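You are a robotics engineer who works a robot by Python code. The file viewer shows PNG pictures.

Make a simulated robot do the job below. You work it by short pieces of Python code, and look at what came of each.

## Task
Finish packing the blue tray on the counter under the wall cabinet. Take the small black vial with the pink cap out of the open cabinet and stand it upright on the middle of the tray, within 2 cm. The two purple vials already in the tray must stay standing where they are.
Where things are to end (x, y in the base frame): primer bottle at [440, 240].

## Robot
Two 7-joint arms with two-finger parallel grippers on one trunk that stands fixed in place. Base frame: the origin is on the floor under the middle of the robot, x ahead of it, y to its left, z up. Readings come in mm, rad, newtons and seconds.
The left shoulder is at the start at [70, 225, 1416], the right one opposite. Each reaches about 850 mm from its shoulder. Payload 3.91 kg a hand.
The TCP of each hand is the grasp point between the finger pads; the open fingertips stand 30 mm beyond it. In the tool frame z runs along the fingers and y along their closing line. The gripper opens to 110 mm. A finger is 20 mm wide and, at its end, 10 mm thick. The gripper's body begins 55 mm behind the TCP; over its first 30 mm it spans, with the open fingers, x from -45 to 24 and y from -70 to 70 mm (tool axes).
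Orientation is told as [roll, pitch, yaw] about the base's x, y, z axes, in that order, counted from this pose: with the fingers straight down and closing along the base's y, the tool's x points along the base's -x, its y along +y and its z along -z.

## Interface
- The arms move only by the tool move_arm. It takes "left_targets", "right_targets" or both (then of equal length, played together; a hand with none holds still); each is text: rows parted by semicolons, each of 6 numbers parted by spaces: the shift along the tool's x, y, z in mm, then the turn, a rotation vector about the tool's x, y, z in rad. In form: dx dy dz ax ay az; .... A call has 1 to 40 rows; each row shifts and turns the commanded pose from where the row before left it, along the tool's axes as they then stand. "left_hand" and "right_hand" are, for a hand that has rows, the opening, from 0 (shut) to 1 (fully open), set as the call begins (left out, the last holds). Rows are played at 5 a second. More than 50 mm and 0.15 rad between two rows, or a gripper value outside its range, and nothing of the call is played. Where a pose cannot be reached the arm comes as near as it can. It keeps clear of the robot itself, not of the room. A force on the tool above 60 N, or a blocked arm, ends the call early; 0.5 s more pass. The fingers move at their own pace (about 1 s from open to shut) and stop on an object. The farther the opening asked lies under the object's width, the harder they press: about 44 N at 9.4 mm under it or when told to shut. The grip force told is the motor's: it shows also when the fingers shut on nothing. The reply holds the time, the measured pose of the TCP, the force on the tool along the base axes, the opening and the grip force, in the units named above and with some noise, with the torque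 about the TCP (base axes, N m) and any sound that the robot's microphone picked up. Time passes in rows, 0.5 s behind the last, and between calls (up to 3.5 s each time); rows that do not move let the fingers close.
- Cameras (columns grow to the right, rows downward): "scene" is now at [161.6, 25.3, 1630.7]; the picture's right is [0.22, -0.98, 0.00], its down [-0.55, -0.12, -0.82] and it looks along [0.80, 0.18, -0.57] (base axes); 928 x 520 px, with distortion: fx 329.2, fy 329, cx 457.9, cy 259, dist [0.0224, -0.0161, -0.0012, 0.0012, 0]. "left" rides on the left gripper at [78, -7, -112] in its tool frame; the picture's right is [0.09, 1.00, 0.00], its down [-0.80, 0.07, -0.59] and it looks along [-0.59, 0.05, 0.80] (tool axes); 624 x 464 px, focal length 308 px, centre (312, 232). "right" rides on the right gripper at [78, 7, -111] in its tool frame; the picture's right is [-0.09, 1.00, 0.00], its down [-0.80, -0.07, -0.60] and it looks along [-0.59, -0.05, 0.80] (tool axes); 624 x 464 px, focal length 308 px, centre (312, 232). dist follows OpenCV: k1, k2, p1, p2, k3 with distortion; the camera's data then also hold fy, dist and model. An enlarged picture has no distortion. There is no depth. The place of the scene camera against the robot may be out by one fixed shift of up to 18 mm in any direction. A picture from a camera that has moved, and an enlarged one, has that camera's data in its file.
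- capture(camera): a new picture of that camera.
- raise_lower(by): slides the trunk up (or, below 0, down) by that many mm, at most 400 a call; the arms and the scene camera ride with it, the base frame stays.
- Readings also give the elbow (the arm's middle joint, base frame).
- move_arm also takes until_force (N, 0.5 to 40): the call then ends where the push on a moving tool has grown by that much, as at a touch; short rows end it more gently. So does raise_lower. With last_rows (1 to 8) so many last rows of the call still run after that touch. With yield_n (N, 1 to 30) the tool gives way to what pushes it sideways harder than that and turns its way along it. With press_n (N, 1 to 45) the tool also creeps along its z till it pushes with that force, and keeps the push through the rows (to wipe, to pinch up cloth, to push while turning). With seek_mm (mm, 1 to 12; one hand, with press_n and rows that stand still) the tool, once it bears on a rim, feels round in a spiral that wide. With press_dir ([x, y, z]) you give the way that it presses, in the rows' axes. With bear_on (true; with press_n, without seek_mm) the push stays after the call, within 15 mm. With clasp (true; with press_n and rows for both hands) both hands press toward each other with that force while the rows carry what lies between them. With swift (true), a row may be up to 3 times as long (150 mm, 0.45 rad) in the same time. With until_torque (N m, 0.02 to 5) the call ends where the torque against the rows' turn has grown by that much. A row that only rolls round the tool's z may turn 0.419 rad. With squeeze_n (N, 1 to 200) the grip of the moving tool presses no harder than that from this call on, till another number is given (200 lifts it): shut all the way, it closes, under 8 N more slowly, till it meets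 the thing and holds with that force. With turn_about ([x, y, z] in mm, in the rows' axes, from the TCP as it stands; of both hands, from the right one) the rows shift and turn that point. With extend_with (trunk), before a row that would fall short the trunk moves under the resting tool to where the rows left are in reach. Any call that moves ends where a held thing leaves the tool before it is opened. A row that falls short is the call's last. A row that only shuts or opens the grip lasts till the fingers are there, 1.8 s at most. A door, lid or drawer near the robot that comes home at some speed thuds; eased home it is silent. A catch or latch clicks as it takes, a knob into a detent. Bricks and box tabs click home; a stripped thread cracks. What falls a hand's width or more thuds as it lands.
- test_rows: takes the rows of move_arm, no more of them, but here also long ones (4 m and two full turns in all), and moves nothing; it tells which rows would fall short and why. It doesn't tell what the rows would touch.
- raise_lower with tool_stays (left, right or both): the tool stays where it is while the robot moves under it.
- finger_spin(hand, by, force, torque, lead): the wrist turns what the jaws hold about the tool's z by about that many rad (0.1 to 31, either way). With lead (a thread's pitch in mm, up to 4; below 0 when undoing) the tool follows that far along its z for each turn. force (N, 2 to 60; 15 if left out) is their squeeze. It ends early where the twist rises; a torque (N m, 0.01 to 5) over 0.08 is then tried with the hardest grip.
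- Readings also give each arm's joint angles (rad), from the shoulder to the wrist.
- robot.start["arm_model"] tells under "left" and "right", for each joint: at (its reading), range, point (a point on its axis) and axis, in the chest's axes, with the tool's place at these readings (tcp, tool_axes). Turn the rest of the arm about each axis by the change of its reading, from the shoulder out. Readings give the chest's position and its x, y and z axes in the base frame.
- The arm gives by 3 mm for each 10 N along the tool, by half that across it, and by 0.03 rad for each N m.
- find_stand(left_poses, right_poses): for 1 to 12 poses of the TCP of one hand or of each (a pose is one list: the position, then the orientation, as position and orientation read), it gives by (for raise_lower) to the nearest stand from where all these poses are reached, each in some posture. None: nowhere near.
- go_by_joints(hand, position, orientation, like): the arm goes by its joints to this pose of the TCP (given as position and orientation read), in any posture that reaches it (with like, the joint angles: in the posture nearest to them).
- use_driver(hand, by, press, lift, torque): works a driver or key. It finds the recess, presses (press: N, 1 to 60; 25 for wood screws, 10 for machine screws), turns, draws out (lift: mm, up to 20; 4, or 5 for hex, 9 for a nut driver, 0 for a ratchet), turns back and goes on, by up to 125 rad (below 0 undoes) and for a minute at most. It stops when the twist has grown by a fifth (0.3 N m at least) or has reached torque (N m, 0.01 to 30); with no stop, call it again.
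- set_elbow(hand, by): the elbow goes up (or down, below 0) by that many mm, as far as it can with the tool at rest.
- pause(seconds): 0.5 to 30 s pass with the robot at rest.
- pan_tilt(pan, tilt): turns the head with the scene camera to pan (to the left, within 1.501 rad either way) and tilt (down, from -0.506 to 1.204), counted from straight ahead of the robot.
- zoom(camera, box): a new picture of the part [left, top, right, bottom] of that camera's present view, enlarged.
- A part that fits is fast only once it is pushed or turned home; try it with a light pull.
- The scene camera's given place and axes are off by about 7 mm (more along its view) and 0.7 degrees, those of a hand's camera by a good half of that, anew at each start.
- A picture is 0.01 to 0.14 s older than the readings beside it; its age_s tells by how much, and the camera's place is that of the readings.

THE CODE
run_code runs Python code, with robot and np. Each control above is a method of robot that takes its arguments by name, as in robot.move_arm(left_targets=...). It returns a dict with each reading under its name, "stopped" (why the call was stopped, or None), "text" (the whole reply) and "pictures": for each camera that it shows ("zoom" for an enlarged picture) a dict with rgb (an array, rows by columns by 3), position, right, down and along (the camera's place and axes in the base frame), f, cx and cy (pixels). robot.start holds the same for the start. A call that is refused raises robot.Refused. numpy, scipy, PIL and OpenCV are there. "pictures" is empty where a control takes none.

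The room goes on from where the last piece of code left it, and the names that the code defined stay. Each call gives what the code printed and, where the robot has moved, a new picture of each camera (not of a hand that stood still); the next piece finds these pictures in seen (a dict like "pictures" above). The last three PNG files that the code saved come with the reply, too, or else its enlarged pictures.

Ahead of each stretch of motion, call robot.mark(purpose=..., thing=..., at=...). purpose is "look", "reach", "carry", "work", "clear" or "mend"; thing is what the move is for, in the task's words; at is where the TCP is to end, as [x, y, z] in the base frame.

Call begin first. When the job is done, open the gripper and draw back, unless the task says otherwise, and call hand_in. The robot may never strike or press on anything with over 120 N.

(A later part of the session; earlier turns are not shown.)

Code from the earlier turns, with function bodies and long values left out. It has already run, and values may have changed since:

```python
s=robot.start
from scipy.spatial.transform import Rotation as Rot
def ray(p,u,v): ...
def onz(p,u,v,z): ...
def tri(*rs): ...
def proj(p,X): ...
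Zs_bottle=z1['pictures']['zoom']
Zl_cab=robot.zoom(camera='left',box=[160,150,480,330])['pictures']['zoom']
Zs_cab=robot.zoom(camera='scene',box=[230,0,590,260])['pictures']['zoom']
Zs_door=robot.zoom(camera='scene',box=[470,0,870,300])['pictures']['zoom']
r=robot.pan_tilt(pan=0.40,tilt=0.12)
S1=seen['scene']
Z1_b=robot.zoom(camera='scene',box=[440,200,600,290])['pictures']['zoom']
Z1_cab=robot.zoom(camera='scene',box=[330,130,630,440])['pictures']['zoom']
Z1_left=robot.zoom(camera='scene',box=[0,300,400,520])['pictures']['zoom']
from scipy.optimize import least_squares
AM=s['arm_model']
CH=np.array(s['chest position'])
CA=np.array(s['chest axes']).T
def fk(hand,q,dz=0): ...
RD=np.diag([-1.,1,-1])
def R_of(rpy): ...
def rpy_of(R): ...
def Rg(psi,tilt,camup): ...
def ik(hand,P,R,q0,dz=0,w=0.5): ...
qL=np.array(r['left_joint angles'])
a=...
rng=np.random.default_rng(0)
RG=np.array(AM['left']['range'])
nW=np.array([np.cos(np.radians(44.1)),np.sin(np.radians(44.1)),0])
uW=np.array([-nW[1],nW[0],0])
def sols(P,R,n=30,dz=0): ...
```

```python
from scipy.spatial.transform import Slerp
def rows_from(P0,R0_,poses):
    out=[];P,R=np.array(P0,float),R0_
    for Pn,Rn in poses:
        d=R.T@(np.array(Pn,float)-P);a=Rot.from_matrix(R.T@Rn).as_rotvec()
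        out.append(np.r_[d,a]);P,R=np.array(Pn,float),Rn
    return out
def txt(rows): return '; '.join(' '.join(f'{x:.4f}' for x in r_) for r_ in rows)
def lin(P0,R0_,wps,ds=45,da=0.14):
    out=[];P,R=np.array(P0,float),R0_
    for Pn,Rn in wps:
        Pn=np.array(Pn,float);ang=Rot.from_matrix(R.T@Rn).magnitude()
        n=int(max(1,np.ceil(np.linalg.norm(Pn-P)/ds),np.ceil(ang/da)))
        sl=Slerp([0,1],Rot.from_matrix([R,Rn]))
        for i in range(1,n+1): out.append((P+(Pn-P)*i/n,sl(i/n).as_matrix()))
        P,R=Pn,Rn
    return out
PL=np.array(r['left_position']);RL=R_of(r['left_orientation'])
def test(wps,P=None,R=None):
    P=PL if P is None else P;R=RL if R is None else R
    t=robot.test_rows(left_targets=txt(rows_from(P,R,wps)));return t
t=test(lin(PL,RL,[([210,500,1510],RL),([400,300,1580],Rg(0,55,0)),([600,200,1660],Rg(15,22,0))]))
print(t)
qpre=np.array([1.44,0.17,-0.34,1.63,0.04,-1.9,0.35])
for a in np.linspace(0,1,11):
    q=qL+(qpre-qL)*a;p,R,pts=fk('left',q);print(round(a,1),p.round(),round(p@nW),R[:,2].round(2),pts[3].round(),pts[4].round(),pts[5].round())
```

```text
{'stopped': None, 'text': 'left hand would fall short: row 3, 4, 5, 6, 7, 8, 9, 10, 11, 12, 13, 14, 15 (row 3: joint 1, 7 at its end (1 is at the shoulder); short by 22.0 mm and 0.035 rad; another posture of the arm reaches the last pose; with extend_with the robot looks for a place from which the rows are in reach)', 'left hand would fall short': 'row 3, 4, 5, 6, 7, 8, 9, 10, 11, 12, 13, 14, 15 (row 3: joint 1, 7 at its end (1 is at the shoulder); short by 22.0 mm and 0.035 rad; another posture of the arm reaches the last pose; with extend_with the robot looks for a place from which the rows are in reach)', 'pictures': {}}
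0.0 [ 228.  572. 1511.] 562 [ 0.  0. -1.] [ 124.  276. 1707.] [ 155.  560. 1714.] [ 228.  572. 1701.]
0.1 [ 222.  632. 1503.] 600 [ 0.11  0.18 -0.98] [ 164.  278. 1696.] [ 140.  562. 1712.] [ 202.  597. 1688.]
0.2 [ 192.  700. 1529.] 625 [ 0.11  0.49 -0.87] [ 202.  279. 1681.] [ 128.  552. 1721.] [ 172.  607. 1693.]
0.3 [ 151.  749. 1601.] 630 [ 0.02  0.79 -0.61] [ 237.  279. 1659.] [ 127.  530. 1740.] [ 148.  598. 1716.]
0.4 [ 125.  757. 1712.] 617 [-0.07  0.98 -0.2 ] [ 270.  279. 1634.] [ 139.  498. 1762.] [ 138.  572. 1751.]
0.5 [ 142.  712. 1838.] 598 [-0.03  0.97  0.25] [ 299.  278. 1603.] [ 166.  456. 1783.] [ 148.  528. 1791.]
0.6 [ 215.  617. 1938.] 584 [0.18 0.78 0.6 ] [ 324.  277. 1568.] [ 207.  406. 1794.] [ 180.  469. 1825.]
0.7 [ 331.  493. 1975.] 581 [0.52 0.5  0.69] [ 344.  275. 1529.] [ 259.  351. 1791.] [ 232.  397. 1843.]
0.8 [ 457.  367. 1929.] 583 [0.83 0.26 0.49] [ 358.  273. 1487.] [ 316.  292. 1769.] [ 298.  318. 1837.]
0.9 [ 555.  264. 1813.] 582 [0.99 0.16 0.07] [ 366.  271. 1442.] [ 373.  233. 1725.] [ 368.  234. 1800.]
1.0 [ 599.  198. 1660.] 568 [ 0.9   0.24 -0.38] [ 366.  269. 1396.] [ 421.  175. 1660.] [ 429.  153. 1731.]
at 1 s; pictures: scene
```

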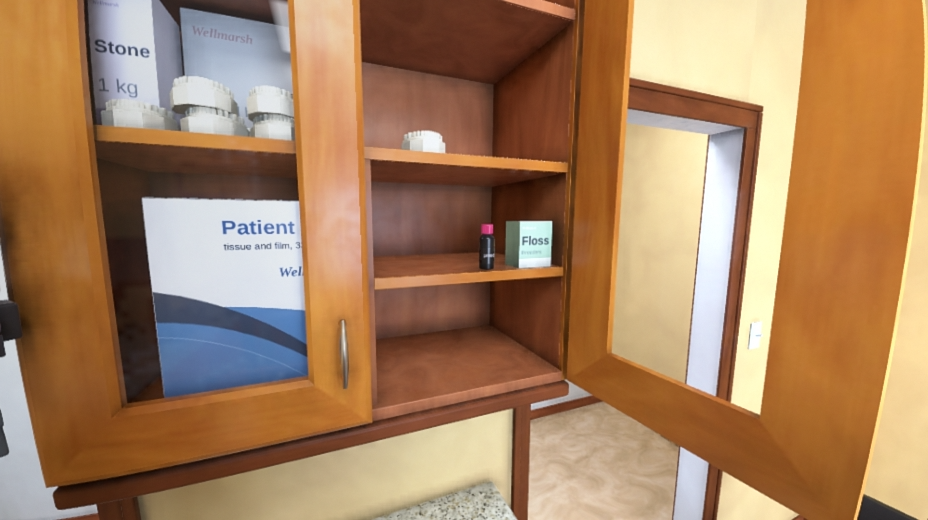

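```python
import time
m=AM['left'];AX=np.array(m['axis']);AX/=np.linalg.norm(AX,axis=1)[:,None];PT=np.array(m['point']);AT=np.array(m['at'])
OFF=PL-fk('left',qL)[0];print(OFF)
def fkb(Q):
    n=len(Q);R=np.tile(np.eye(3),(n,1,1));t=np.zeros((n,3));pts=[];axs=[]
    for i in range(7):
        p=PT[i];a=AX[i];K=np.array([[0,-a[2],a[1]],[a[2],0,-a[0]],[-a[1],a[0],0]])
        pts.append(R@p+t);axs.append(R@a);th=(Q[:,i]-AT[i])[:,None,None]
        Ri=np.eye(3)+np.sin(th)*K+(1-np.cos(th))*(K@K)
        t=np.einsum('nij,nj->ni',R,p-Ri@p)+t;R=R@Ri
    tcp=R@np.array(m['tcp'])+t;Rt=R@np.array(m['tool_axes']).T
    return tcp@CA.T+CH,CA@Rt,np.stack(pts,1)@CA.T+CH,np.stack(axs,1)@CA.T
HS=np.array([[0,35,20,14],[0,-35,20,14],[0,35,-25,22],[0,-35,-25,22],[-10,42,-85,46],[-10,-42,-85,46],[78,-7,-112,35],[0,0,-150,52]],float)
def spheres(Q):
    P,R,pts,_=fkb(Q)
    C=[P[:,None,:]+np.einsum('nij,kj->nki',R,HS[:,:3])];rad=list(HS[:,3])
    for c in(pts[:,5],pts[:,4],pts[:,4]*.67+pts[:,3]*.33,pts[:,4]*.33+pts[:,3]*.67,pts[:,3],pts[:,3]*.6+pts[:,1]*.4):
        C.append(c[:,None,:]);rad.append(58)
    return P,R,np.concatenate(C,1),np.array(rad)
def sdbox(C,c,ax,h):
    q=np.abs((C-c)@ax)-h
    return np.linalg.norm(np.maximum(q,0),axis=-1)+np.minimum(q.max(-1),0)
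AW=np.c_[nW,uW,[0,0,1]]
def wbox(n0,n1,u0,u1,z0,z1): return (AW@np.array([(n0+n1)/2,(u0+u1)/2,(z0+z1)/2]),AW,np.array([n1-n0,u1-u0,z1-z0])/2)
print('door',np.array([283.7,611.8,0])@AW,np.array([545,350,0])@AW,np.array([800,87,0])@AW,np.array([643,-75,0])@AW,np.array([490,840,0])@AW)
h_=np.array([805,88,0.]);e_=np.array([560,-196,0.]);dd=(e_-h_)/np.linalg.norm(e_-h_)
OBS={'closed':wbox(627,960,-130,245,1348,2150),'handle':wbox(595,630,-105,-80,1420,1530),'openpart':wbox(632,960,-500,-130,1348,2150),
 'opendoor':((h_+e_)/2+[0,0,1760],np.c_[dd,[-dd[1],dd[0],0],[0,0,1]],np.array([190,14,390])),
 'counter':wbox(400,960,-505,270,0,1030),
 'torso':(np.array([20,0,1100.]),np.eye(3),np.array([120,130,420.])),
 'head':(np.array([80,10,1660.]),np.eye(3),np.array([95,100,120.])),
 'rarm':(np.array([380,-230,1550.]),np.eye(3),np.array([110,100,170.]))}
def clear(Q,obs=None):
    P,R,C,rad=spheres(Q);obs=obs or OBS
    return P,R,np.stack([sdbox(C,*b)-rad for b in obs.values()],-1)
MARG=np.array([45,35,25,45,45,25,30,45.])
from scipy.sparse import lil_matrix
def opt(Q0,Pg,Rg_,marg=MARG,wj=60,wr=90,nfev=60):
    N=len(Q0);q0=Q0[0]
    def parts(x):
        Q=np.vstack([q0,x.reshape(-1,7)]);P,R,D=clear(Q)
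        dP=np.diff(P,axis=0);dR=np.diff(R,axis=0).reshape(N-1,9)*wr/1.414;dQ=np.diff(Q,axis=0)*wj
        col=np.maximum(marg-D[1:],0).reshape(N-1,-1)*2.5
        lim=(np.maximum(Q[1:]-(RG[:,1]-0.15),0)+np.maximum(RG[:,0]+0.15-Q[1:],0))*250
        return np.c_[dP,dR,dQ,col,lim],np.r_[(P[-1]-Pg)*20,(R[-1]-Rg_).ravel()*3000]
    def f(x):
        a,b=parts(x);return np.r_[a.ravel(),b]
    x0=np.clip(Q0[1:],RG[:,0]+1e-3,RG[:,1]-1e-3).ravel();a,b=parts(x0);k=a.shape[1]
    Sp=lil_matrix((a.size+12,len(x0)))
    for i in range(N-1): Sp[i*k:(i+1)*k,max(0,i-1)*7:(i+1)*7]=1
    Sp[a.size:,-7:]=1
    o=least_squares(f,x0,bounds=(np.tile(RG[:,0],N-1),np.tile(RG[:,1],N-1)),jac_sparsity=Sp,max_nfev=nfev)
    return np.vstack([q0,o.x.reshape(-1,7)]),o.cost
def via(qs,N=22):
    qs=np.array(qs);t=np.linspace(0,len(qs)-1,N);return np.array([np.interp(t,np.arange(len(qs)),qs[:,j]) for j in range(7)]).T
def show(Q,obs=None):
    P,R,D=clear(Q,obs);names=list(obs or OBS)
    for q,p,r_,d in zip(Q,P,R,D):
        i=np.unravel_index(d.argmin(),d.shape)
        print(q.round(2),p.round(),'z',r_[:,2].round(2),'x',r_[:,0].round(2),round(d.min()),i[0],names[i[1]])
    print('len',np.linalg.norm(np.diff(P,axis=0),axis=1).sum(),'rot',sum(Rot.from_matrix(R[i].T@R[i+1]).magnitude() for i in range(len(R)-1)))
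res={};t0=time.time()
Ppre=np.array([570,180,1660.])
for up,qe in((0,qpre),(1,np.r_[qpre[:6],2.9])):
  for nm,v in {'lin':[], 'out':[[2.6,1.2,2.3,2.1,0.8,0.3,2.5],[0.6,1.0,-0.6,2.1,0,-0.5,1.5]],'fwd':[[1.8,0.8,1.5,2.0,1,0,2.5],[0.6,0.3,0,2.1,0,-0.5,1.5]]}.items():
    Q,c=opt(via([qL]+v+[qe]),Ppre,Rg(18,22,up));res[up,nm]=Q;print(up,nm,c,time.time()-t0)
    show(Q[::3])
```

```text
[ 3.583  2.072 -1.104]
door [629.492 241.919   0.   ] [ 634.948 -127.928    0.   ] [ 635.045 -494.253    0.   ] [ 409.562 -501.331    0.   ] [936.449 262.229   0.   ]
0 lin 20557.017680571225 1.3443527221679688
[2.96 0.11 1.67 1.49 1.31 1.4  2.98] [ 228.  572. 1511.] z [ 0.  0. -1.] x [-1.  0. -0.] -4 4 closed
[ 2.12 -0.28  0.89  1.85  1.33  0.95  2.49] [ 193.  535. 1549.] z [-0.34  0.51 -0.79] x [-0.93 -0.09  0.35] 30 13 head
[ 1.31 -0.25  0.29  2.03  1.32  0.73  2.05] [ 242.  482. 1584.] z [-0.56  0.81 -0.19] x [-0.52 -0.17  0.84] 45 4 closed
[ 0.83 -0.07 -0.08  2.15  1.2   0.51  1.61] [ 312.  423. 1611.] z [-0.35  0.85  0.4 ] x [ 0.07 -0.4   0.91] 49 13 torso
[ 0.6   0.17 -0.25  2.3   1.03  0.09  1.16] [ 383.  360. 1635.] z [0.13 0.66 0.74] x [ 0.52 -0.68  0.51] 43 4 handle
[ 0.65  0.34 -0.28  2.38  0.83 -0.57  0.79] [ 452.  295. 1653.] z [0.64 0.35 0.69] x [ 0.61 -0.77 -0.17] 45 0 closed
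[ 1.01  0.38 -0.29  2.23  0.49 -1.4   0.56] [ 514.  236. 1659.] z [0.96 0.14 0.24] x [ 0.27 -0.53 -0.8 ] 48 0 openpart
[ 1.48  0.21 -0.45  1.69  0.11 -2.    0.39] [ 570.  180. 1660.] z [ 0.88  0.29 -0.37] x [-0.36 -0.12 -0.93] 51 0 openpart
len 598.9842253471272 rot 5.4480981683597145
0 out 20557.234699355056 2.7232577800750732
[2.96 0.11 1.67 1.49 1.31 1.4  2.98] [ 228.  572. 1511.] z [ 0.  0. -1.] x [-1.  0. -0.] -4 4 closed
[ 2.12 -0.28  0.89  1.84  1.33  0.95  2.49] [ 192.  534. 1549.] z [-0.34  0.5  -0.79] x [-0.93 -0.09  0.35] 30 13 head
[ 1.31 -0.25  0.29  2.03  1.31  0.74  2.06] [ 241.  481. 1584.] z [-0.57  0.8  -0.18] x [-0.52 -0.18  0.84] 45 4 closed
[ 0.83 -0.08 -0.07  2.15  1.18  0.53  1.61] [ 312.  423. 1611.] z [-0.36  0.84  0.4 ] x [ 0.07 -0.41  0.91] 48 13 torso
[ 0.59  0.16 -0.24  2.3   0.99  0.11  1.17] [ 383.  360. 1635.] z [0.12 0.65 0.75] x [ 0.52 -0.68  0.51] 42 4 handle
[ 0.64  0.33 -0.26  2.38  0.8  -0.55  0.79] [ 452.  295. 1653.] z [0.63 0.34 0.7 ] x [ 0.61 -0.77 -0.18] 45 0 closed
[ 1.    0.37 -0.28  2.23  0.47 -1.39  0.56] [ 514.  236. 1659.] z [0.96 0.13 0.24] x [ 0.27 -0.53 -0.8 ] 48 0 openpart
[ 1.48  0.2  -0.45  1.69  0.1  -2.    0.4 ] [ 570.  180. 1660.] z [ 0.88  0.29 -0.37] x [-0.36 -0.12 -0.93] 51 0 openpart
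len 599.2744085472057 rot 5.444907234768011
0 fwd 20557.381738776476 4.040384292602539
[2.96 0.11 1.67 1.49 1.31 1.4  2.98] [ 228.  572. 1511.] z [ 0.  0. -1.] x [-1.  0. -0.] -4 4 closed
[ 2.12 -0.28  0.89  1.84  1.33  0.95  2.49] [ 192.  535. 1549.] z [-0.34  0.5  -0.79] x [-0.93 -0.09  0.35] 30 13 head
[ 1.31 -0.25  0.29  2.03  1.31  0.74  2.06] [ 241.  481. 1584.] z [-0.57  0.8  -0.18] x [-0.52 -0.18  0.84] 45 4 closed
[ 0.83 -0.08 -0.06  2.15  1.17  0.53  1.61] [ 312.  423. 1612.] z [-0.36  0.84  0.41] x [ 0.07 -0.41  0.91] 47 13 torso
[ 0.59  0.16 -0.24  2.3   0.99  0.1   1.17] [ 383.  360. 1635.] z [0.13 0.65 0.75] x [ 0.52 -0.69  0.51] 42 4 handle
[ 0.64  0.33 -0.26  2.38  0.79 -0.56  0.8 ] [ 452.  295. 1653.] z [0.63 0.34 0.7 ] x [ 0.61 -0.77 -0.18] 45 0 closed
[ 1.    0.37 -0.28  2.23  0.46 -1.39  0.56] [ 514.  236. 1659.] z [0.96 0.13 0.24] x [ 0.27 -0.53 -0.8 ] 48 0 openpart
[ 1.48  0.2  -0.45  1.69  0.09 -2.    0.4 ] [ 570.  180. 1660.] z [ 0.88  0.29 -0.37] x [-0.36 -0.12 -0.93] 51 0 openpart
len 599.2333939184495 rot 5.44621177018989
1 lin 85310.2881863562 4.949943542480469
[2.96 0.11 1.67 1.49 1.31 1.4  2.98] [ 228.  572. 1511.] z [ 0.  0. -1.] x [-1.  0. -0.] -4 4 closed
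[ 2.14 -0.27  0.87  1.9   1.34  0.69  2.77] [ 215.  558. 1548.] z [-0.11  0.62 -0.78] x [-0.97 -0.23 -0.05] 29 13 head
[ 1.37 -0.27  0.31  2.14  1.33  0.34  2.73] [ 267.  515. 1581.] z [-0.2   0.95 -0.23] x [-0.98 -0.18  0.12] 45 0 closed
[ 1.03 -0.23 -0.04  2.29  1.32  0.06  2.65] [ 331.  447. 1607.] z [0.1  0.98 0.15] x [-0.96  0.06  0.27] 44 13 torso
[ 0.87 -0.07 -0.27  2.36  1.32 -0.29  2.6 ] [ 395.  374. 1629.] z [0.45 0.79 0.41] x [-0.84  0.22  0.5 ] 45 1 closed
[ 0.91  0.19 -0.4   2.35  1.32 -0.8   2.62] [ 456.  300. 1645.] z [0.76 0.44 0.47] x [-0.61  0.26  0.75] 45 1 closed
[ 1.19  0.43 -0.53  2.14  1.21 -1.46  2.76] [ 521.  238. 1656.] z [0.97 0.16 0.2 ] x [-0.22  0.16  0.96] 42 1 openpart
[ 1.63  0.37 -0.79  1.63  0.9  -2.01  3.  ] [ 580.  184. 1661.] z [ 0.91  0.25 -0.33] x [0.32 0.08 0.94] 40 1 openpart
len 581.1042998184416 rot 4.032124293382175
1 out 85310.55663101269 6.00120210647583
[2.96 0.11 1.67 1.49 1.31 1.4  2.98] [ 228.  572. 1511.] z [ 0.  0. -1.] x [-1.  0. -0.] -4 4 closed
[ 2.14 -0.27  0.87  1.9   1.34  0.69  2.77] [ 215.  557. 1548.] z [-0.11  0.62 -0.78] x [-0.97 -0.22 -0.04] 29 13 head
[ 1.37 -0.27  0.31  2.14  1.33  0.34  2.73] [ 267.  515. 1582.] z [-0.2   0.95 -0.23] x [-0.98 -0.18  0.12] 45 0 closed
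[ 1.03 -0.23 -0.04  2.29  1.32  0.06  2.65] [ 331.  447. 1607.] z [0.1  0.98 0.15] x [-0.96  0.06  0.28] 44 13 torso
[ 0.88 -0.07 -0.26  2.36  1.32 -0.29  2.59] [ 395.  374. 1629.] z [0.45 0.79 0.41] x [-0.84  0.22  0.5 ] 45 1 closed
[ 0.91  0.19 -0.39  2.35  1.32 -0.81  2.61] [ 456.  300. 1645.] z [0.76 0.44 0.47] x [-0.61  0.25  0.75] 45 1 closed
[ 1.19  0.43 -0.53  2.14  1.21 -1.46  2.76] [ 521.  238. 1656.] z [0.97 0.16 0.2 ] x [-0.22  0.15  0.96] 42 1 openpart
[ 1.63  0.37 -0.79  1.63  0.9  -2.01  3.  ] [ 580.  184. 1661.] z [ 0.91  0.25 -0.33] x [0.32 0.08 0.94] 40 1 openpart
len 581.2248416232536 rot 4.029598940523675
1 fwd 85310.77302881712 6.927768230438232
[2.96 0.11 1.67 1.49 1.31 1.4  2.98] [ 228.  572. 1511.] z [ 0.  0. -1.] x [-1.  0. -0.] -4 4 closed
[ 2.14 -0.27  0.87  1.9   1.34  0.69  2.76] [ 215.  557. 1548.] z [-0.11  0.62 -0.78] x [-0.97 -0.22 -0.04] 29 13 head
[ 1.37 -0.27  0.31  2.14  1.33  0.34  2.72] [ 266.  515. 1582.] z [-0.2   0.95 -0.23] x [-0.98 -0.18  0.13] 45 0 closed
[ 1.03 -0.23 -0.04  2.3   1.32  0.06  2.64] [ 331.  447. 1607.] z [0.1  0.98 0.15] x [-0.96  0.06  0.28] 44 13 torso
[ 0.88 -0.07 -0.26  2.36  1.32 -0.29  2.59] [ 395.  374. 1629.] z [0.45 0.79 0.41] x [-0.84  0.22  0.5 ] 45 1 closed
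[ 0.91  0.19 -0.39  2.35  1.32 -0.81  2.61] [ 456.  299. 1645.] z [0.76 0.44 0.47] x [-0.61  0.25  0.75] 45 1 closed
[ 1.19  0.43 -0.53  2.14  1.21 -1.46  2.76] [ 521.  238. 1656.] z [0.97 0.16 0.19] x [-0.22  0.15  0.96] 42 1 openpart
[ 1.63  0.37 -0.79  1.63  0.9  -2.01  3.  ] [ 580.  184. 1661.] z [ 0.91  0.25 -0.33] x [0.32 0.08 0.94] 40 1 openpart
len 581.4138968936226 rot 4.026393676172079
at 1 s; pictures: none, as the robot has not moved
```

```python
Ppre=np.array([625,200,1662.]);Rpre=Rg(14,27,0)
q_e,e=ik('left',Ppre,Rpre,qpre);print(q_e,e)
print(ik('left',np.array([722,227,1650.]),Rpre,qpre))
cands=[]
for k in range(14):
    v=[rng.uniform([1,0.5,0.5,1.6,-1,-1.5,1.5],[2.9,1.8,2.5,2.4,1.4,1.5,3]),rng.uniform([0.3,0.2,-2,1.6,-1.4,-1.8,0],[2.5,1.6,1,2.4,1.4,1,3])]
    qe=q_e if k%2 else np.array([2.57,0.51,-1.76,1.41,-1.4,-0.26,2.6])
    Q,c=opt(via([qL]+v+[qe],26),Ppre,Rpre,marg=np.array([45,35,10,45,45,25,30,45.]),wj=35,wr=140,nfev=80)
    P,R,D=clear(Q);cands.append((c,Q))
    print(k,round(c),round(np.linalg.norm(np.diff(P,axis=0),axis=1).sum()),round(sum(Rot.from_matrix(R[i].T@R[i+1]).magnitude() for i in range(len(R)-1)),2),Q[:,1].max().round(2),Q[-1].round(2))
cands.sort(key=lambda a:a[0]);show(cands[0][1])
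Zf=robot.zoom(camera='right',box=[400,150,570,290])['pictures']['zoom']
Zg=robot.zoom(camera='scene',box=[0,260,200,480])['pictures']['zoom']
```

```text
[ 1.497  0.118 -0.297  1.473  0.032 -1.888  0.308] 0.0003001396172749338
(array([ 1.574,  0.102, -0.27 ,  1.095,  0.004, -1.589,  0.3  ]), np.float64(0.0013026127060181024))
0 23913 655 5.42 1.56 [ 2.66  0.39 -2.    1.25 -1.33 -0.01  2.56]
1 22473 656 5.31 0.48 [ 1.51  0.15 -0.37  1.47  0.23 -1.89  0.17]
2 23913 655 5.42 1.55 [ 2.66  0.39 -2.    1.25 -1.33 -0.01  2.56]
3 22477 656 5.32 0.42 [ 1.51  0.14 -0.35  1.47  0.18 -1.89  0.21]
4 23913 655 5.42 1.56 [ 2.66  0.39 -2.    1.25 -1.33 -0.01  2.56]
5 22476 656 5.32 0.42 [ 1.51  0.14 -0.36  1.47  0.19 -1.89  0.2 ]
6 23913 655 5.42 1.55 [ 2.66  0.4  -2.    1.25 -1.33 -0.01  2.56]
7 22473 656 5.32 0.46 [ 1.51  0.15 -0.36  1.47  0.2  -1.89  0.19]
8 23913 655 5.42 1.56 [ 2.66  0.39 -2.    1.25 -1.33 -0.01  2.56]
9 22477 656 5.32 0.42 [ 1.51  0.14 -0.35  1.47  0.18 -1.89  0.21]
10 24184 656 5.43 1.11 [ 2.65  0.4  -1.99  1.25 -1.33 -0.02  2.55]
11 22473 656 5.31 0.5 [ 1.51  0.15 -0.38  1.47  0.24 -1.89  0.17]
12 23913 655 5.42 1.55 [ 2.66  0.39 -2.    1.25 -1.33 -0.01  2.56]
13 22473 656 5.31 0.53 [ 1.51  0.15 -0.37  1.47  0.23 -1.89  0.17]
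[2.96 0.11 1.67 1.49 1.31 1.4  2.98] [ 228.  572. 1511.] z [ 0.  0. -1.] x [-1.  0. -0.] -4 4 closed
[ 2.74 -0.13  1.38  1.7   1.32  1.24  2.73] [ 187.  544. 1520.] z [-0.07  0.14 -0.99] x [-1.   -0.01  0.07] 38 12 head
[ 2.48 -0.22  1.19  1.76  1.32  1.21  2.56] [ 178.  532. 1527.] z [-0.28  0.24 -0.93] x [-0.96  0.01  0.29] 27 13 torso
[ 2.16 -0.27  0.99  1.82  1.33  1.15  2.4 ] [ 177.  520. 1535.] z [-0.48  0.34 -0.81] x [-0.86  0.    0.51] 29 13 head
[ 1.87 -0.28  0.79  1.88  1.33  1.1   2.24] [ 181.  507. 1543.] z [-0.63  0.43 -0.64] x [-0.72 -0.01  0.7 ] 44 4 closed
[ 1.6  -0.27  0.61  1.93  1.33  1.06  2.1 ] [ 192.  491. 1551.] z [-0.74  0.5  -0.46] x [-0.54 -0.04  0.84] 44 4 closed
[ 1.38 -0.26  0.46  1.96  1.32  1.04  1.98] [ 208.  473. 1559.] z [-0.79  0.55 -0.27] x [-0.36 -0.07  0.93] 45 4 closed
[ 1.19 -0.23  0.33  1.99  1.3   1.02  1.85] [ 227.  455. 1565.] z [-0.8   0.59 -0.08] x [-0.17 -0.1   0.98] 45 4 closed
[ 1.02 -0.18  0.2   2.01  1.28  0.99  1.72] [ 247.  438. 1572.] z [-0.78  0.61  0.11] x [ 0.02 -0.15  0.99] 38 8 handle
[ 0.88 -0.1   0.09  2.03  1.25  0.94  1.58] [ 268.  422. 1579.] z [-0.73  0.62  0.29] x [ 0.21 -0.2   0.96] 35 8 handle
[ 0.75 -0.02 -0.    2.05  1.21  0.88  1.44] [ 290.  407. 1585.] z [-0.64  0.61  0.46] x [ 0.39 -0.25  0.89] 39 8 handle
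[ 0.65  0.07 -0.09  2.08  1.17  0.79  1.3 ] [ 311.  391. 1591.] z [-0.53  0.59  0.61] x [ 0.55 -0.3   0.78] 48 8 handle
[ 0.57  0.17 -0.16  2.12  1.13  0.69  1.15] [ 333.  375. 1597.] z [-0.39  0.57  0.73] x [ 0.69 -0.35  0.64] 52 4 handle
[ 0.51  0.26 -0.22  2.17  1.08  0.56  1.02] [ 355.  360. 1603.] z [-0.23  0.53  0.82] x [ 0.79 -0.39  0.47] 47 4 handle
[ 0.47  0.34 -0.27  2.22  1.03  0.4   0.89] [ 377.  344. 1609.] z [-0.06  0.49  0.87] x [ 0.86 -0.42  0.29] 45 4 handle
[ 0.45  0.41 -0.3   2.27  0.99  0.22  0.77] [ 398.  328. 1615.] z [0.12 0.44 0.89] x [ 0.89 -0.44  0.09] 45 4 handle
[ 0.46  0.46 -0.32  2.32  0.94  0.01  0.65] [ 420.  312. 1621.] z [0.3  0.39 0.87] x [ 0.89 -0.45 -0.11] 46 4 handle
[ 0.5   0.49 -0.34  2.35  0.9  -0.22  0.55] [ 441.  296. 1626.] z [0.47 0.34 0.82] x [ 0.84 -0.45 -0.3 ] 48 4 handle
[ 0.58  0.5  -0.35  2.37  0.85 -0.47  0.46] [ 463.  280. 1631.] z [0.63 0.28 0.73] x [ 0.76 -0.43 -0.49] 48 0 closed
[ 0.69  0.49 -0.36  2.35  0.8  -0.74  0.37] [ 483.  264. 1636.] z [0.76 0.23 0.61] x [ 0.64 -0.41 -0.65] 44 0 closed
[ 0.82  0.47 -0.37  2.3   0.73 -1.01  0.32] [ 507.  251. 1640.] z [0.87 0.19 0.46] x [ 0.5  -0.37 -0.79] 42 0 openpart
[ 0.96  0.44 -0.37  2.21  0.65 -1.26  0.28] [ 530.  240. 1645.] z [0.94 0.17 0.29] x [ 0.33 -0.32 -0.89] 33 0 openpart
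[ 1.1   0.38 -0.38  2.08  0.54 -1.48  0.25] [ 553.  230. 1649.] z [0.98 0.16 0.1 ] x [ 0.14 -0.27 -0.95] 25 0 openpart
[ 1.24  0.31 -0.38  1.92  0.44 -1.66  0.22] [ 576.  219. 1654.] z [ 0.98  0.17 -0.09] x [-0.05 -0.21 -0.98] 17 0 openpart
[ 1.38  0.23 -0.39  1.72  0.34 -1.8   0.2 ] [ 599.  208. 1658.] z [ 0.94  0.19 -0.28] x [-0.25 -0.16 -0.95] 9 0 openpart
[ 1.51  0.15 -0.38  1.47  0.24 -1.89  0.17] [ 625.  200. 1662.] z [ 0.86  0.22 -0.45] x [-0.44 -0.11 -0.89] -3 0 openpart
len 656.0569908440277 rot 5.313255938409049
at 1 s; pictures: 089_zoom.png, 090_zoom.png
```

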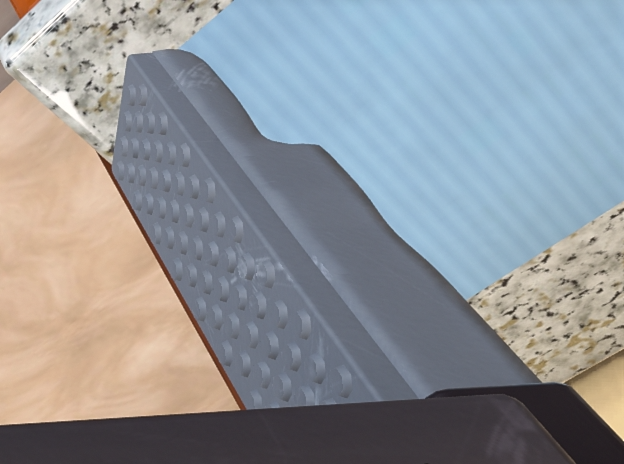

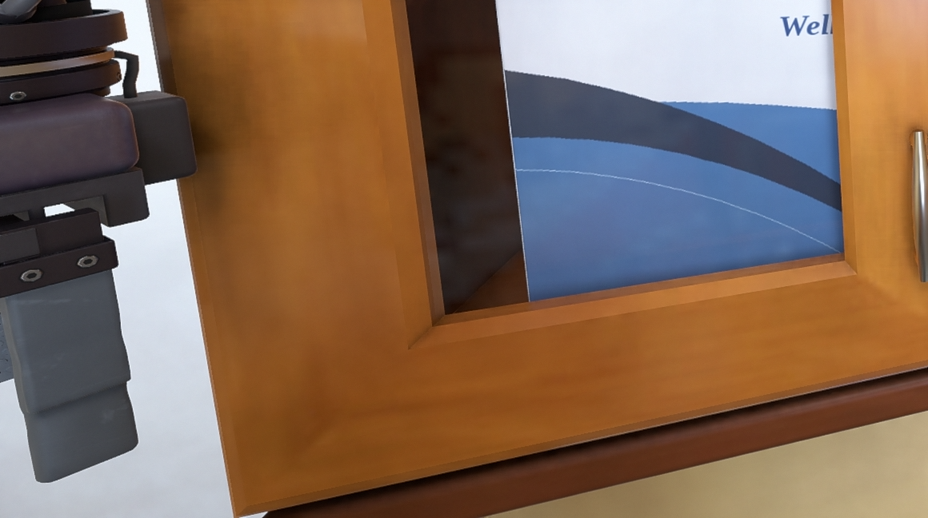

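```python
PR=np.array(r['right_position']);RR=R_of(r['right_orientation'])
for uv in[(128,55),(150,53),(190,53),(262,134),(320,146),(392,233),(535,380)]:
    o,d=ray(Zf,*uv);o=RR.T@(o-PR);d=RR.T@d;print(uv,(o+d*(11-o[0])/d[0]).round(1))
def resample(P,R,n,ds=45,da=0.148,ease=None):
    rr=Rot.from_matrix(R)
    seg=np.maximum(np.linalg.norm(np.diff(P,axis=0),axis=1)/ds,(rr[:-1].inv()*rr[1:]).magnitude()/da)
    t=np.r_[0,np.cumsum(seg)];w=np.ones(n) if ease is None else ease
    u=np.clip(np.cumsum(w)/w.sum()*t[-1],0,t[-1]);sl=Slerp(t,rr)
    return [(np.array([np.interp(x,t,P[:,j]) for j in range(3)]),sl(x).as_matrix()) for x in u],t[-1]
Ppre=np.array([612,198,1660.]);Rpre=Rg(14,25,0)
Q,c=opt(via([qL,q_e],34),Ppre-OFF,Rpre,marg=np.array([60,45,10,45,45,25,30,45.]),wj=60,wr=110,nfev=150)
show(Q)
P,R,_,_=fkb(Q);P=P+OFF
w=np.ones(40);w[0]=.6;w[-2]=.7;w[-1]=.4
path,T=resample(P,R,40,ds=30,ease=w);print(T)
rows=rows_from(PL,RL,path);print(max(np.linalg.norm(x[:3]) for x in rows),max(np.linalg.norm(x[3:]) for x in rows))
print(test(path)['text'])
```

```text
(128, 55) [11.  57.9 28. ]
(150, 53) [11.  61.1 28.1]
(190, 53) [11.  66.5 27. ]
(262, 134) [11.  66.9  2.6]
(320, 146) [11.  72.3 -1.3]
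(392, 233) [ 11.   71.4 -20.2]
(535, 380) [ 11.   72.2 -43.6]
[2.96 0.11 1.67 1.49 1.31 1.4  2.98] [ 228.  572. 1511.] z [ 0.  0. -1.] x [-1.  0. -0.] -4 4 closed
[ 2.83 -0.08  1.37  1.69  1.32  1.18  2.82] [ 183.  557. 1519.] z [ 0.07  0.13 -0.99] x [-0.99 -0.11 -0.08] 52 12 head
[ 2.63 -0.17  1.22  1.76  1.32  1.11  2.7 ] [ 173.  549. 1526.] z [-0.05  0.24 -0.97] x [-0.99 -0.11  0.03] 32 12 head
[ 2.41 -0.22  1.06  1.81  1.33  1.05  2.59] [ 168.  542. 1533.] z [-0.2   0.34 -0.92] x [-0.98 -0.11  0.17] 28 13 torso
[ 2.18 -0.25  0.9   1.87  1.32  1.    2.48] [ 168.  533. 1541.] z [-0.34  0.44 -0.83] x [-0.94 -0.12  0.32] 29 13 head
[ 1.97 -0.27  0.76  1.92  1.32  0.95  2.38] [ 172.  523. 1549.] z [-0.46  0.52 -0.72] x [-0.88 -0.13  0.46] 46 13 head
[ 1.77 -0.27  0.62  1.96  1.33  0.91  2.28] [ 179.  512. 1557.] z [-0.55  0.59 -0.6 ] x [-0.8  -0.14  0.59] 55 13 torso
[ 1.59 -0.26  0.5   2.    1.32  0.87  2.19] [ 189.  499. 1565.] z [-0.61  0.65 -0.46] x [-0.7  -0.16  0.7 ] 59 13 torso
[ 1.44 -0.26  0.39  2.03  1.32  0.85  2.1 ] [ 203.  485. 1572.] z [-0.64  0.7  -0.33] x [-0.6  -0.17  0.78] 60 13 torso
[ 1.3  -0.24  0.29  2.06  1.31  0.82  2.01] [ 217.  471. 1579.] z [-0.65  0.74 -0.2 ] x [-0.49 -0.19  0.85] 57 13 torso
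[ 1.18 -0.22  0.19  2.08  1.29  0.8   1.92] [ 232.  458. 1585.] z [-0.64  0.77 -0.07] x [-0.36 -0.22  0.9 ] 55 13 torso
[ 1.06 -0.19  0.11  2.1   1.27  0.77  1.83] [ 248.  444. 1591.] z [-0.62  0.78  0.07] x [-0.23 -0.26  0.94] 52 13 torso
[ 0.96 -0.14  0.03  2.12  1.25  0.73  1.74] [ 264.  431. 1598.] z [-0.58  0.79  0.2 ] x [-0.1  -0.31  0.94] 50 13 torso
[ 0.87 -0.09 -0.04  2.14  1.22  0.69  1.64] [ 281.  418. 1603.] z [-0.52  0.79  0.33] x [ 0.03 -0.36  0.93] 49 13 torso
[ 0.79 -0.04 -0.11  2.16  1.19  0.63  1.54] [ 297.  405. 1609.] z [-0.44  0.78  0.45] x [ 0.16 -0.42  0.89] 50 13 torso
[ 0.72  0.02 -0.16  2.19  1.15  0.56  1.44] [ 314.  392. 1615.] z [-0.35  0.76  0.55] x [ 0.28 -0.47  0.83] 53 13 torso
[ 0.66  0.07 -0.21  2.21  1.12  0.49  1.34] [ 330.  378. 1620.] z [-0.25  0.73  0.64] x [ 0.39 -0.53  0.75] 55 4 handle
[ 0.62  0.12 -0.25  2.24  1.08  0.4   1.24] [ 347.  364. 1625.] z [-0.14  0.69  0.71] x [ 0.48 -0.58  0.66] 52 4 handle
[ 0.59  0.17 -0.28  2.27  1.04  0.3   1.15] [ 363.  350. 1630.] z [-0.03  0.64  0.77] x [ 0.56 -0.62  0.54] 50 4 handle
[ 0.56  0.22 -0.3   2.3   1.    0.18  1.05] [ 380.  336. 1634.] z [0.09 0.59 0.8 ] x [ 0.62 -0.66  0.41] 51 4 handle
[ 0.56  0.26 -0.32  2.33  0.97  0.05  0.96] [ 396.  322. 1639.] z [0.21 0.53 0.82] x [ 0.67 -0.69  0.27] 52 4 handle
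[ 0.56  0.29 -0.33  2.35  0.93 -0.08  0.87] [ 412.  308. 1643.] z [0.33 0.47 0.82] x [ 0.69 -0.71  0.13] 55 4 handle
[ 0.58  0.31 -0.34  2.36  0.89 -0.23  0.79] [ 428.  293. 1646.] z [0.45 0.41 0.8 ] x [ 0.69 -0.72 -0.02] 58 4 handle
[ 0.62  0.33 -0.34  2.37  0.85 -0.39  0.71] [ 444.  279. 1650.] z [0.56 0.34 0.76] x [ 0.68 -0.72 -0.17] 60 0 closed
[ 0.67  0.34 -0.34  2.37  0.81 -0.57  0.64] [ 459.  265. 1652.] z [0.66 0.28 0.7 ] x [ 0.64 -0.7  -0.32] 60 0 closed
[ 0.73  0.34 -0.33  2.36  0.76 -0.76  0.57] [ 475.  252. 1654.] z [0.76 0.22 0.62] x [ 0.58 -0.67 -0.47] 59 0 closed
[ 0.8   0.34 -0.32  2.32  0.7  -0.94  0.52] [ 492.  243. 1656.] z [0.84 0.17 0.52] x [ 0.5  -0.62 -0.6 ] 57 0 openpart
[ 0.88  0.33 -0.31  2.27  0.63 -1.12  0.47] [ 510.  236. 1657.] z [0.9  0.14 0.41] x [ 0.41 -0.56 -0.72] 49 0 openpart
[ 0.98  0.32 -0.3   2.2   0.56 -1.29  0.42] [ 527.  230. 1658.] z [0.95 0.12 0.28] x [ 0.3  -0.49 -0.82] 42 0 openpart
[ 1.08  0.3  -0.31  2.11  0.49 -1.45  0.38] [ 544.  223. 1659.] z [0.98 0.11 0.14] x [ 0.18 -0.42 -0.89] 36 0 openpart
[ 1.18  0.28 -0.32  2.    0.41 -1.59  0.34] [ 561.  216. 1660.] z [ 0.99  0.12 -0.  ] x [ 0.04 -0.34 -0.94] 29 0 openpart
[ 1.28  0.24 -0.33  1.87  0.33 -1.72  0.3 ] [ 577.  209. 1660.] z [ 0.98  0.14 -0.15] x [-0.11 -0.26 -0.96] 23 0 openpart
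[ 1.38  0.21 -0.35  1.73  0.26 -1.83  0.26] [ 593.  203. 1661.] z [ 0.94  0.18 -0.29] x [-0.26 -0.18 -0.95] 17 0 openpart
[ 1.48  0.16 -0.37  1.56  0.19 -1.91  0.22] [ 608.  196. 1661.] z [ 0.88  0.22 -0.42] x [-0.41 -0.1  -0.91] 11 0 openpart
len 667.0505479862203 rot 5.590818315480103
38.11218771939802
29.54433156542483 0.1457520357227632
left hand would fall short: row 37 (row 37: the arm would meet the robot's body; short by 7.0 mm and 0.07 rad; another posture of the arm reaches the last pose; with extend_with the robot looks for a place from which the rows are in reach)
at 1 s; pictures: scene
```

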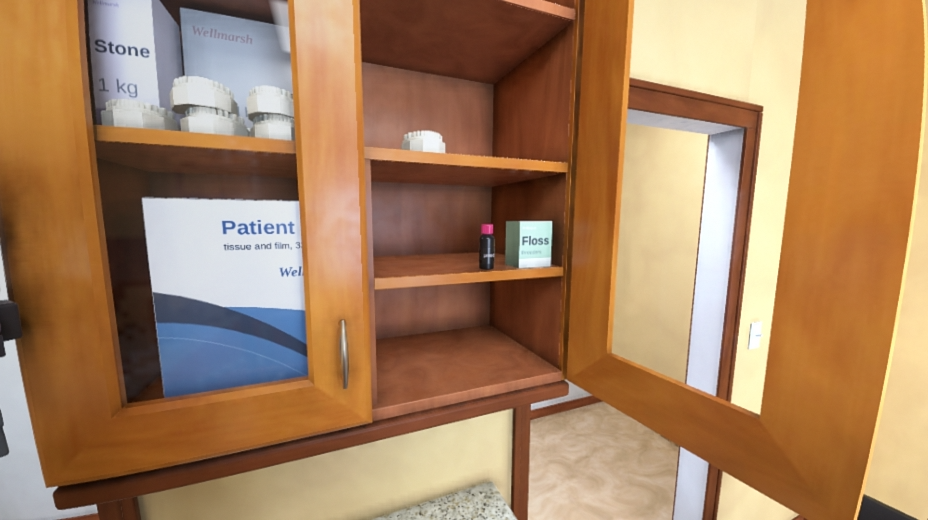

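```python
for uv in[(196,172),(186,98)]:
    o,d=ray(Zg,*uv);print(o+d*(276.7-o[0])/d[0]-PL)
def camgap(Q):
    P,R,pts,_=fkb(Q);c=P+R@np.array([78,-7,-112.]);a=pts[:,3];b=pts[:,4]
    t=np.clip(((c-a)*(b-a)).sum(1)/((b-a)**2).sum(1),0,1)[:,None]
    return np.linalg.norm(c-a-t*(b-a),axis=1)
print(camgap(Q).round())
def rotlen(R): 
    rr=Rot.from_matrix(R);return (rr[:-1].inv()*rr[1:]).magnitude().sum()
Ppre=np.array([612,198,1655.]);plans={}
for nm,v,up in [('in_up',[[1.6,0.1,-0.4,1.5,0.9,-1.6,2.6]],1),
             ('out_up',[[2.6,1.3,1.6,2.0,1,1,2],[2.3,1.3,-0.5,2.0,-1,1,1],[2.57,0.51,-1.76,1.41,-1.4,-0.26,-0.5]],1),
             ('out_up2',[[2.6,1.3,2.2,2.0,1,0,2],[1.0,1.2,-0.5,2.0,0,0,0],[1.45,0.1,-0.2,1.6,-0.4,-1.8,-2.4]],1),
             ('C_up',[[2.6,-0.2,2.5,1.4,0.5,0.3,0.5]],1)]:
    Q_,c=opt(via([qL]+v,34),Ppre-OFF,Rg(16,17,up),marg=np.array([60,45,10,45,45,25,30,45.]),wj=60,wr=110,nfev=150)
    P,R,_,_=fkb(Q_);P=P+OFF;path,T=resample(P,R,40,ds=30)
    plans[nm]=(Q_,path);print(nm,round(c),T,rotlen(R));show(Q_[::3]);print(test(path)['text'])
```

```text
[ 45.1   -16.723  61.894]
[ 45.1   -19.952  95.351]
[ 91. 108. 115. 120. 126. 131. 136. 140. 143. 146. 150. 153. 157. 160.
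 164. 167. 170. 172. 174. 174. 173. 170. 166. 160. 152. 141. 130. 118.
 106.  94.  83.  73.  65.  57.]
in_up 12952 28.51867406770182 4.1468285806253435
[2.96 0.11 1.67 1.49 1.31 1.4  2.98] [ 228.  572. 1511.] z [ 0.  0. -1.] x [-1.  0. -0.] -4 4 closed
[ 2.44 -0.21  1.04  1.85  1.32  0.83  2.74] [ 187.  563. 1533.] z [ 0.01  0.44 -0.9 ] x [-0.97 -0.21 -0.11] 28 13 torso
[ 1.84 -0.27  0.64  2.03  1.33  0.54  2.68] [ 207.  551. 1555.] z [-0.2   0.77 -0.61] x [-0.97 -0.24  0.02] 52 13 torso
[ 1.4  -0.26  0.32  2.18  1.32  0.35  2.67] [ 243.  518. 1577.] z [-0.22  0.94 -0.26] x [-0.97 -0.2   0.12] 58 13 torso
[ 1.13 -0.25  0.07  2.29  1.32  0.21  2.64] [ 287.  473. 1593.] z [-0.07  1.    0.01] x [-0.98 -0.07  0.21] 47 13 torso
[ 0.97 -0.23 -0.13  2.34  1.32  0.07  2.6 ] [ 332.  425. 1608.] z [0.14 0.97 0.21] x [-0.94  0.06  0.32] 38 13 torso
[ 0.87 -0.15 -0.28  2.36  1.32 -0.11  2.56] [ 377.  375. 1621.] z [0.35 0.86 0.37] x [-0.87  0.16  0.46] 39 13 torso
[ 0.84 -0.04 -0.39  2.37  1.32 -0.36  2.54] [ 419.  324. 1633.] z [0.56 0.68 0.47] x [-0.77  0.21  0.61] 51 13 torso
[ 0.89  0.11 -0.46  2.34  1.32 -0.69  2.56] [ 460.  273. 1641.] z [0.75 0.44 0.49] x [-0.62  0.22  0.75] 60 1 closed
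[ 1.05  0.29 -0.54  2.21  1.32 -1.1   2.65] [ 509.  234. 1648.] z [0.9  0.24 0.36] x [-0.41  0.18  0.9 ] 54 1 openpart
[ 1.32  0.42 -0.66  1.95  1.23 -1.55  2.78] [ 562.  216. 1653.] z [0.98 0.18 0.07] x [-0.09  0.12  0.99] 28 1 openpart
[ 1.61  0.36 -0.82  1.56  1.06 -1.91  2.87] [ 608.  196. 1656.] z [ 0.92  0.26 -0.29] x [0.28 0.08 0.96] 11 1 openpart
len 636.6491468558945 rot 4.053907462115009
left hand would fall short: row 6, 36, 37, 38, 39, 40 (row 6: the arm would meet the robot's body; short by 2.0 mm and 0.052 rad; another posture of the arm reaches the last pose; with extend_with the robot looks for a place from which the rows are in reach)
out_up 20146 33.31605442858615 4.78586807918977
[2.96 0.11 1.67 1.49 1.31 1.4  2.98] [ 228.  572. 1511.] z [ 0.  0. -1.] x [-1.  0. -0.] -4 4 closed
[ 2.52 -0.2   1.22  1.74  1.32  1.39  2.75] [ 150.  518. 1537.] z [-0.4   0.14 -0.91] x [-0.91 -0.19  0.37] 29 13 torso
[ 2.04 -0.26  0.9   1.86  1.2   1.55  2.45] [ 121.  462. 1569.] z [-0.79  0.06 -0.61] x [-0.59 -0.32  0.74] 40 13 head
[ 1.65 -0.23  0.66  1.95  0.81  1.73  1.94] [ 123.  393. 1601.] z [-0.91 -0.17 -0.37] x [-0.27 -0.42  0.86] 60 8 closed
[1.32 0.15 0.38 1.95 0.48 1.85 1.3 ] [ 147.  329. 1626.] z [-0.84 -0.45 -0.29] x [-0.03 -0.5   0.86] 60 8 closed
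[1.15 0.81 0.08 1.9  0.28 1.85 0.6 ] [ 185.  277. 1644.] z [-0.66 -0.68 -0.31] x [ 0.19 -0.55  0.82] 59 9 closed
[ 1.26  1.4  -0.29  1.89  0.01  1.66 -0.03] [ 241.  242. 1656.] z [-0.37 -0.89 -0.28] x [ 0.43 -0.43  0.8 ] 60 8 closed
[ 1.6   1.55 -0.65  1.94 -0.43  1.3  -0.43] [ 309.  226. 1656.] z [ 0.01 -0.99 -0.16] x [ 0.57 -0.13  0.81] 61 8 closed
[ 1.99  1.45 -0.95  1.93 -0.84  0.86 -0.64] [ 385.  215. 1656.] z [ 0.39 -0.9  -0.17] x [0.56 0.09 0.82] 77 8 closed
[ 2.34  1.24 -1.26  1.87 -1.11  0.42 -0.69] [ 461.  207. 1656.] z [ 0.71 -0.64 -0.29] x [0.5  0.17 0.85] 79 5 closed
[ 2.57  0.92 -1.6   1.74 -1.26  0.02 -0.61] [ 536.  201. 1657.] z [ 0.9  -0.22 -0.37] x [0.41 0.16 0.9 ] 57 1 openpart
[ 2.67  0.48 -1.96  1.49 -1.33 -0.25 -0.43] [ 608.  196. 1656.] z [ 0.92  0.26 -0.29] x [0.28 0.08 0.96] 11 1 openpart
len 822.4230118767107 rot 4.681718798202334
left hand would fall short: row 23 (row 23: joint 5 at its end (1 is at the shoulder); short by 16.0 mm and 0.105 rad; another posture of the arm reaches the last pose; with extend_with the robot looks for a place from which the rows are in reach)
out_up2 20749 42.21018996324612 6.084687268845257
[2.96 0.11 1.67 1.49 1.31 1.4  2.98] [ 228.  572. 1511.] z [ 0.  0. -1.] x [-1.  0. -0.] -4 4 closed
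[ 2.47 -0.21  1.16  1.78  1.32  1.3   2.48] [ 154.  521. 1528.] z [-0.36  0.18 -0.92] x [-0.93  0.04  0.37] 28 13 torso
[ 1.82 -0.26  0.75  1.91  1.32  1.3   1.94] [ 148.  474. 1550.] z [-0.78  0.25 -0.57] x [-0.55  0.18  0.82] 55 13 torso
[ 1.28 -0.25  0.45  2.05  1.07  1.35  1.3 ] [ 165.  420. 1573.] z [-0.96  0.25 -0.13] x [-0.06  0.28  0.96] 57 13 torso
[ 0.82 -0.11  0.28  2.14  0.7   1.34  0.58] [ 197.  371. 1591.] z [-0.94  0.14  0.32] x [0.35 0.39 0.85] 46 13 torso
[ 0.49  0.11  0.27  2.21  0.32  1.21 -0.09] [ 241.  329. 1608.] z [-0.72 -0.08  0.69] x [0.54 0.58 0.62] 49 8 handle
[ 0.3   0.27  0.37  2.29 -0.04  0.92 -0.64] [ 293.  291. 1624.] z [-0.33 -0.31  0.89] x [0.44 0.79 0.43] 60 6 closed
[ 0.3   0.32  0.47  2.33 -0.36  0.51 -1.03] [ 359.  265. 1635.] z [ 0.11 -0.44  0.89] x [0.18 0.89 0.42] 61 6 closed
[ 0.47  0.32  0.45  2.35 -0.63 -0.04 -1.33] [ 428.  244. 1643.] z [ 0.52 -0.43  0.74] x [-0.09  0.84  0.54] 52 5 handle
[ 0.75  0.25  0.29  2.29 -0.82 -0.68 -1.61] [ 494.  226. 1648.] z [ 0.82 -0.27  0.5 ] x [-0.24  0.63  0.74] 51 5 handle
[ 1.07  0.12  0.09  2.07 -0.9  -1.34 -1.91] [ 555.  210. 1652.] z [ 0.99 -0.03  0.15] x [-0.13  0.35  0.93] 35 1 openpart
[ 1.42  0.03 -0.09  1.6  -0.85 -1.87 -2.15] [ 608.  196. 1656.] z [ 0.92  0.26 -0.29] x [0.28 0.08 0.96] 11 1 openpart
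len 726.8978474047942 rot 5.963661585597848
left hand would fall short: row 40 (row 40: joint 2, 5 at its end (1 is at the shoulder); short by 5.0 mm and 0.052 rad; another posture of the arm reaches the last pose; with extend_with the robot looks for a place from which the rows are in reach)
C_up 1065803 41.86654900864643 4.52132229517493
[2.96 0.11 1.67 1.49 1.31 1.4  2.98] [ 228.  572. 1511.] z [ 0.  0. -1.] x [-1.  0. -0.] -4 4 closed
[ 2.82 -0.15  1.38  2.01  1.32  0.96  2.67] [ 215.  506. 1452.] z [ 0.3   0.01 -0.95] x [-0.95 -0.05 -0.3 ] 30 12 head
[ 2.82 -0.16  1.5   2.2   1.32  0.83  2.48] [ 255.  454. 1399.] z [ 0.41 -0.14 -0.9 ] x [-0.9   0.11 -0.43] 30 12 head
[ 2.83 -0.16  1.69  2.33  1.32  0.68  2.33] [ 302.  395. 1362.] z [ 0.48 -0.28 -0.83] x [-0.79  0.26 -0.55] 30 12 head
[ 2.83 -0.15  1.94  2.37  1.32  0.51  2.22] [ 354.  332. 1344.] z [ 0.51 -0.41 -0.76] x [-0.64  0.4  -0.65] 30 12 head
[ 2.83 -0.14  2.2   2.36  1.33  0.3   2.13] [ 405.  266. 1346.] z [ 0.55 -0.53 -0.65] x [-0.43  0.49 -0.76] 30 12 head
[ 2.87 -0.13  2.43  2.28  1.35  0.14  2.11] [ 451.  202. 1383.] z [ 0.57 -0.64 -0.51] x [-0.17  0.51 -0.84] 30 12 head
[ 2.94 -0.14  2.55  1.86  1.39  0.28  2.52] [ 510.  175. 1497.] z [ 0.51 -0.68 -0.52] x [-0.12  0.55 -0.83] 26 12 head
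[ 2.68 -0.19  2.52  0.87  1.41  0.66  2.87] [ 615.  152. 1623.] z [ 0.57 -0.27 -0.78] x [-0.01  0.94 -0.33] 22 12 head
[ 2.61 -0.2   2.43  0.62  1.34  0.77  2.39] [ 640.  166. 1667.] z [ 0.68 -0.04 -0.73] x [0.29 0.93 0.22] 9 6 openpart
[ 2.64 -0.19  2.42  0.61  1.33  0.8   1.76] [ 633.  179. 1687.] z [ 0.71 -0.   -0.71] x [0.59 0.56 0.59] 9 6 openpart
[ 2.96 -0.4   2.57  1.37  0.68  0.46  0.64] [ 629.  226. 1679.] z [ 0.88  0.07 -0.46] x [0.46 0.11 0.88] -51 12 head
len 935.1882616104539 rot 4.199327227426658
left hand would fall short: row 39, 40 (row 39: the arm would meet the robot's body; short by 13.0 mm and 0.122 rad; another posture of the arm reaches the last pose; with extend_with the robot looks for a place from which the rows are in reach)
at 1 s; pictures: scene
```

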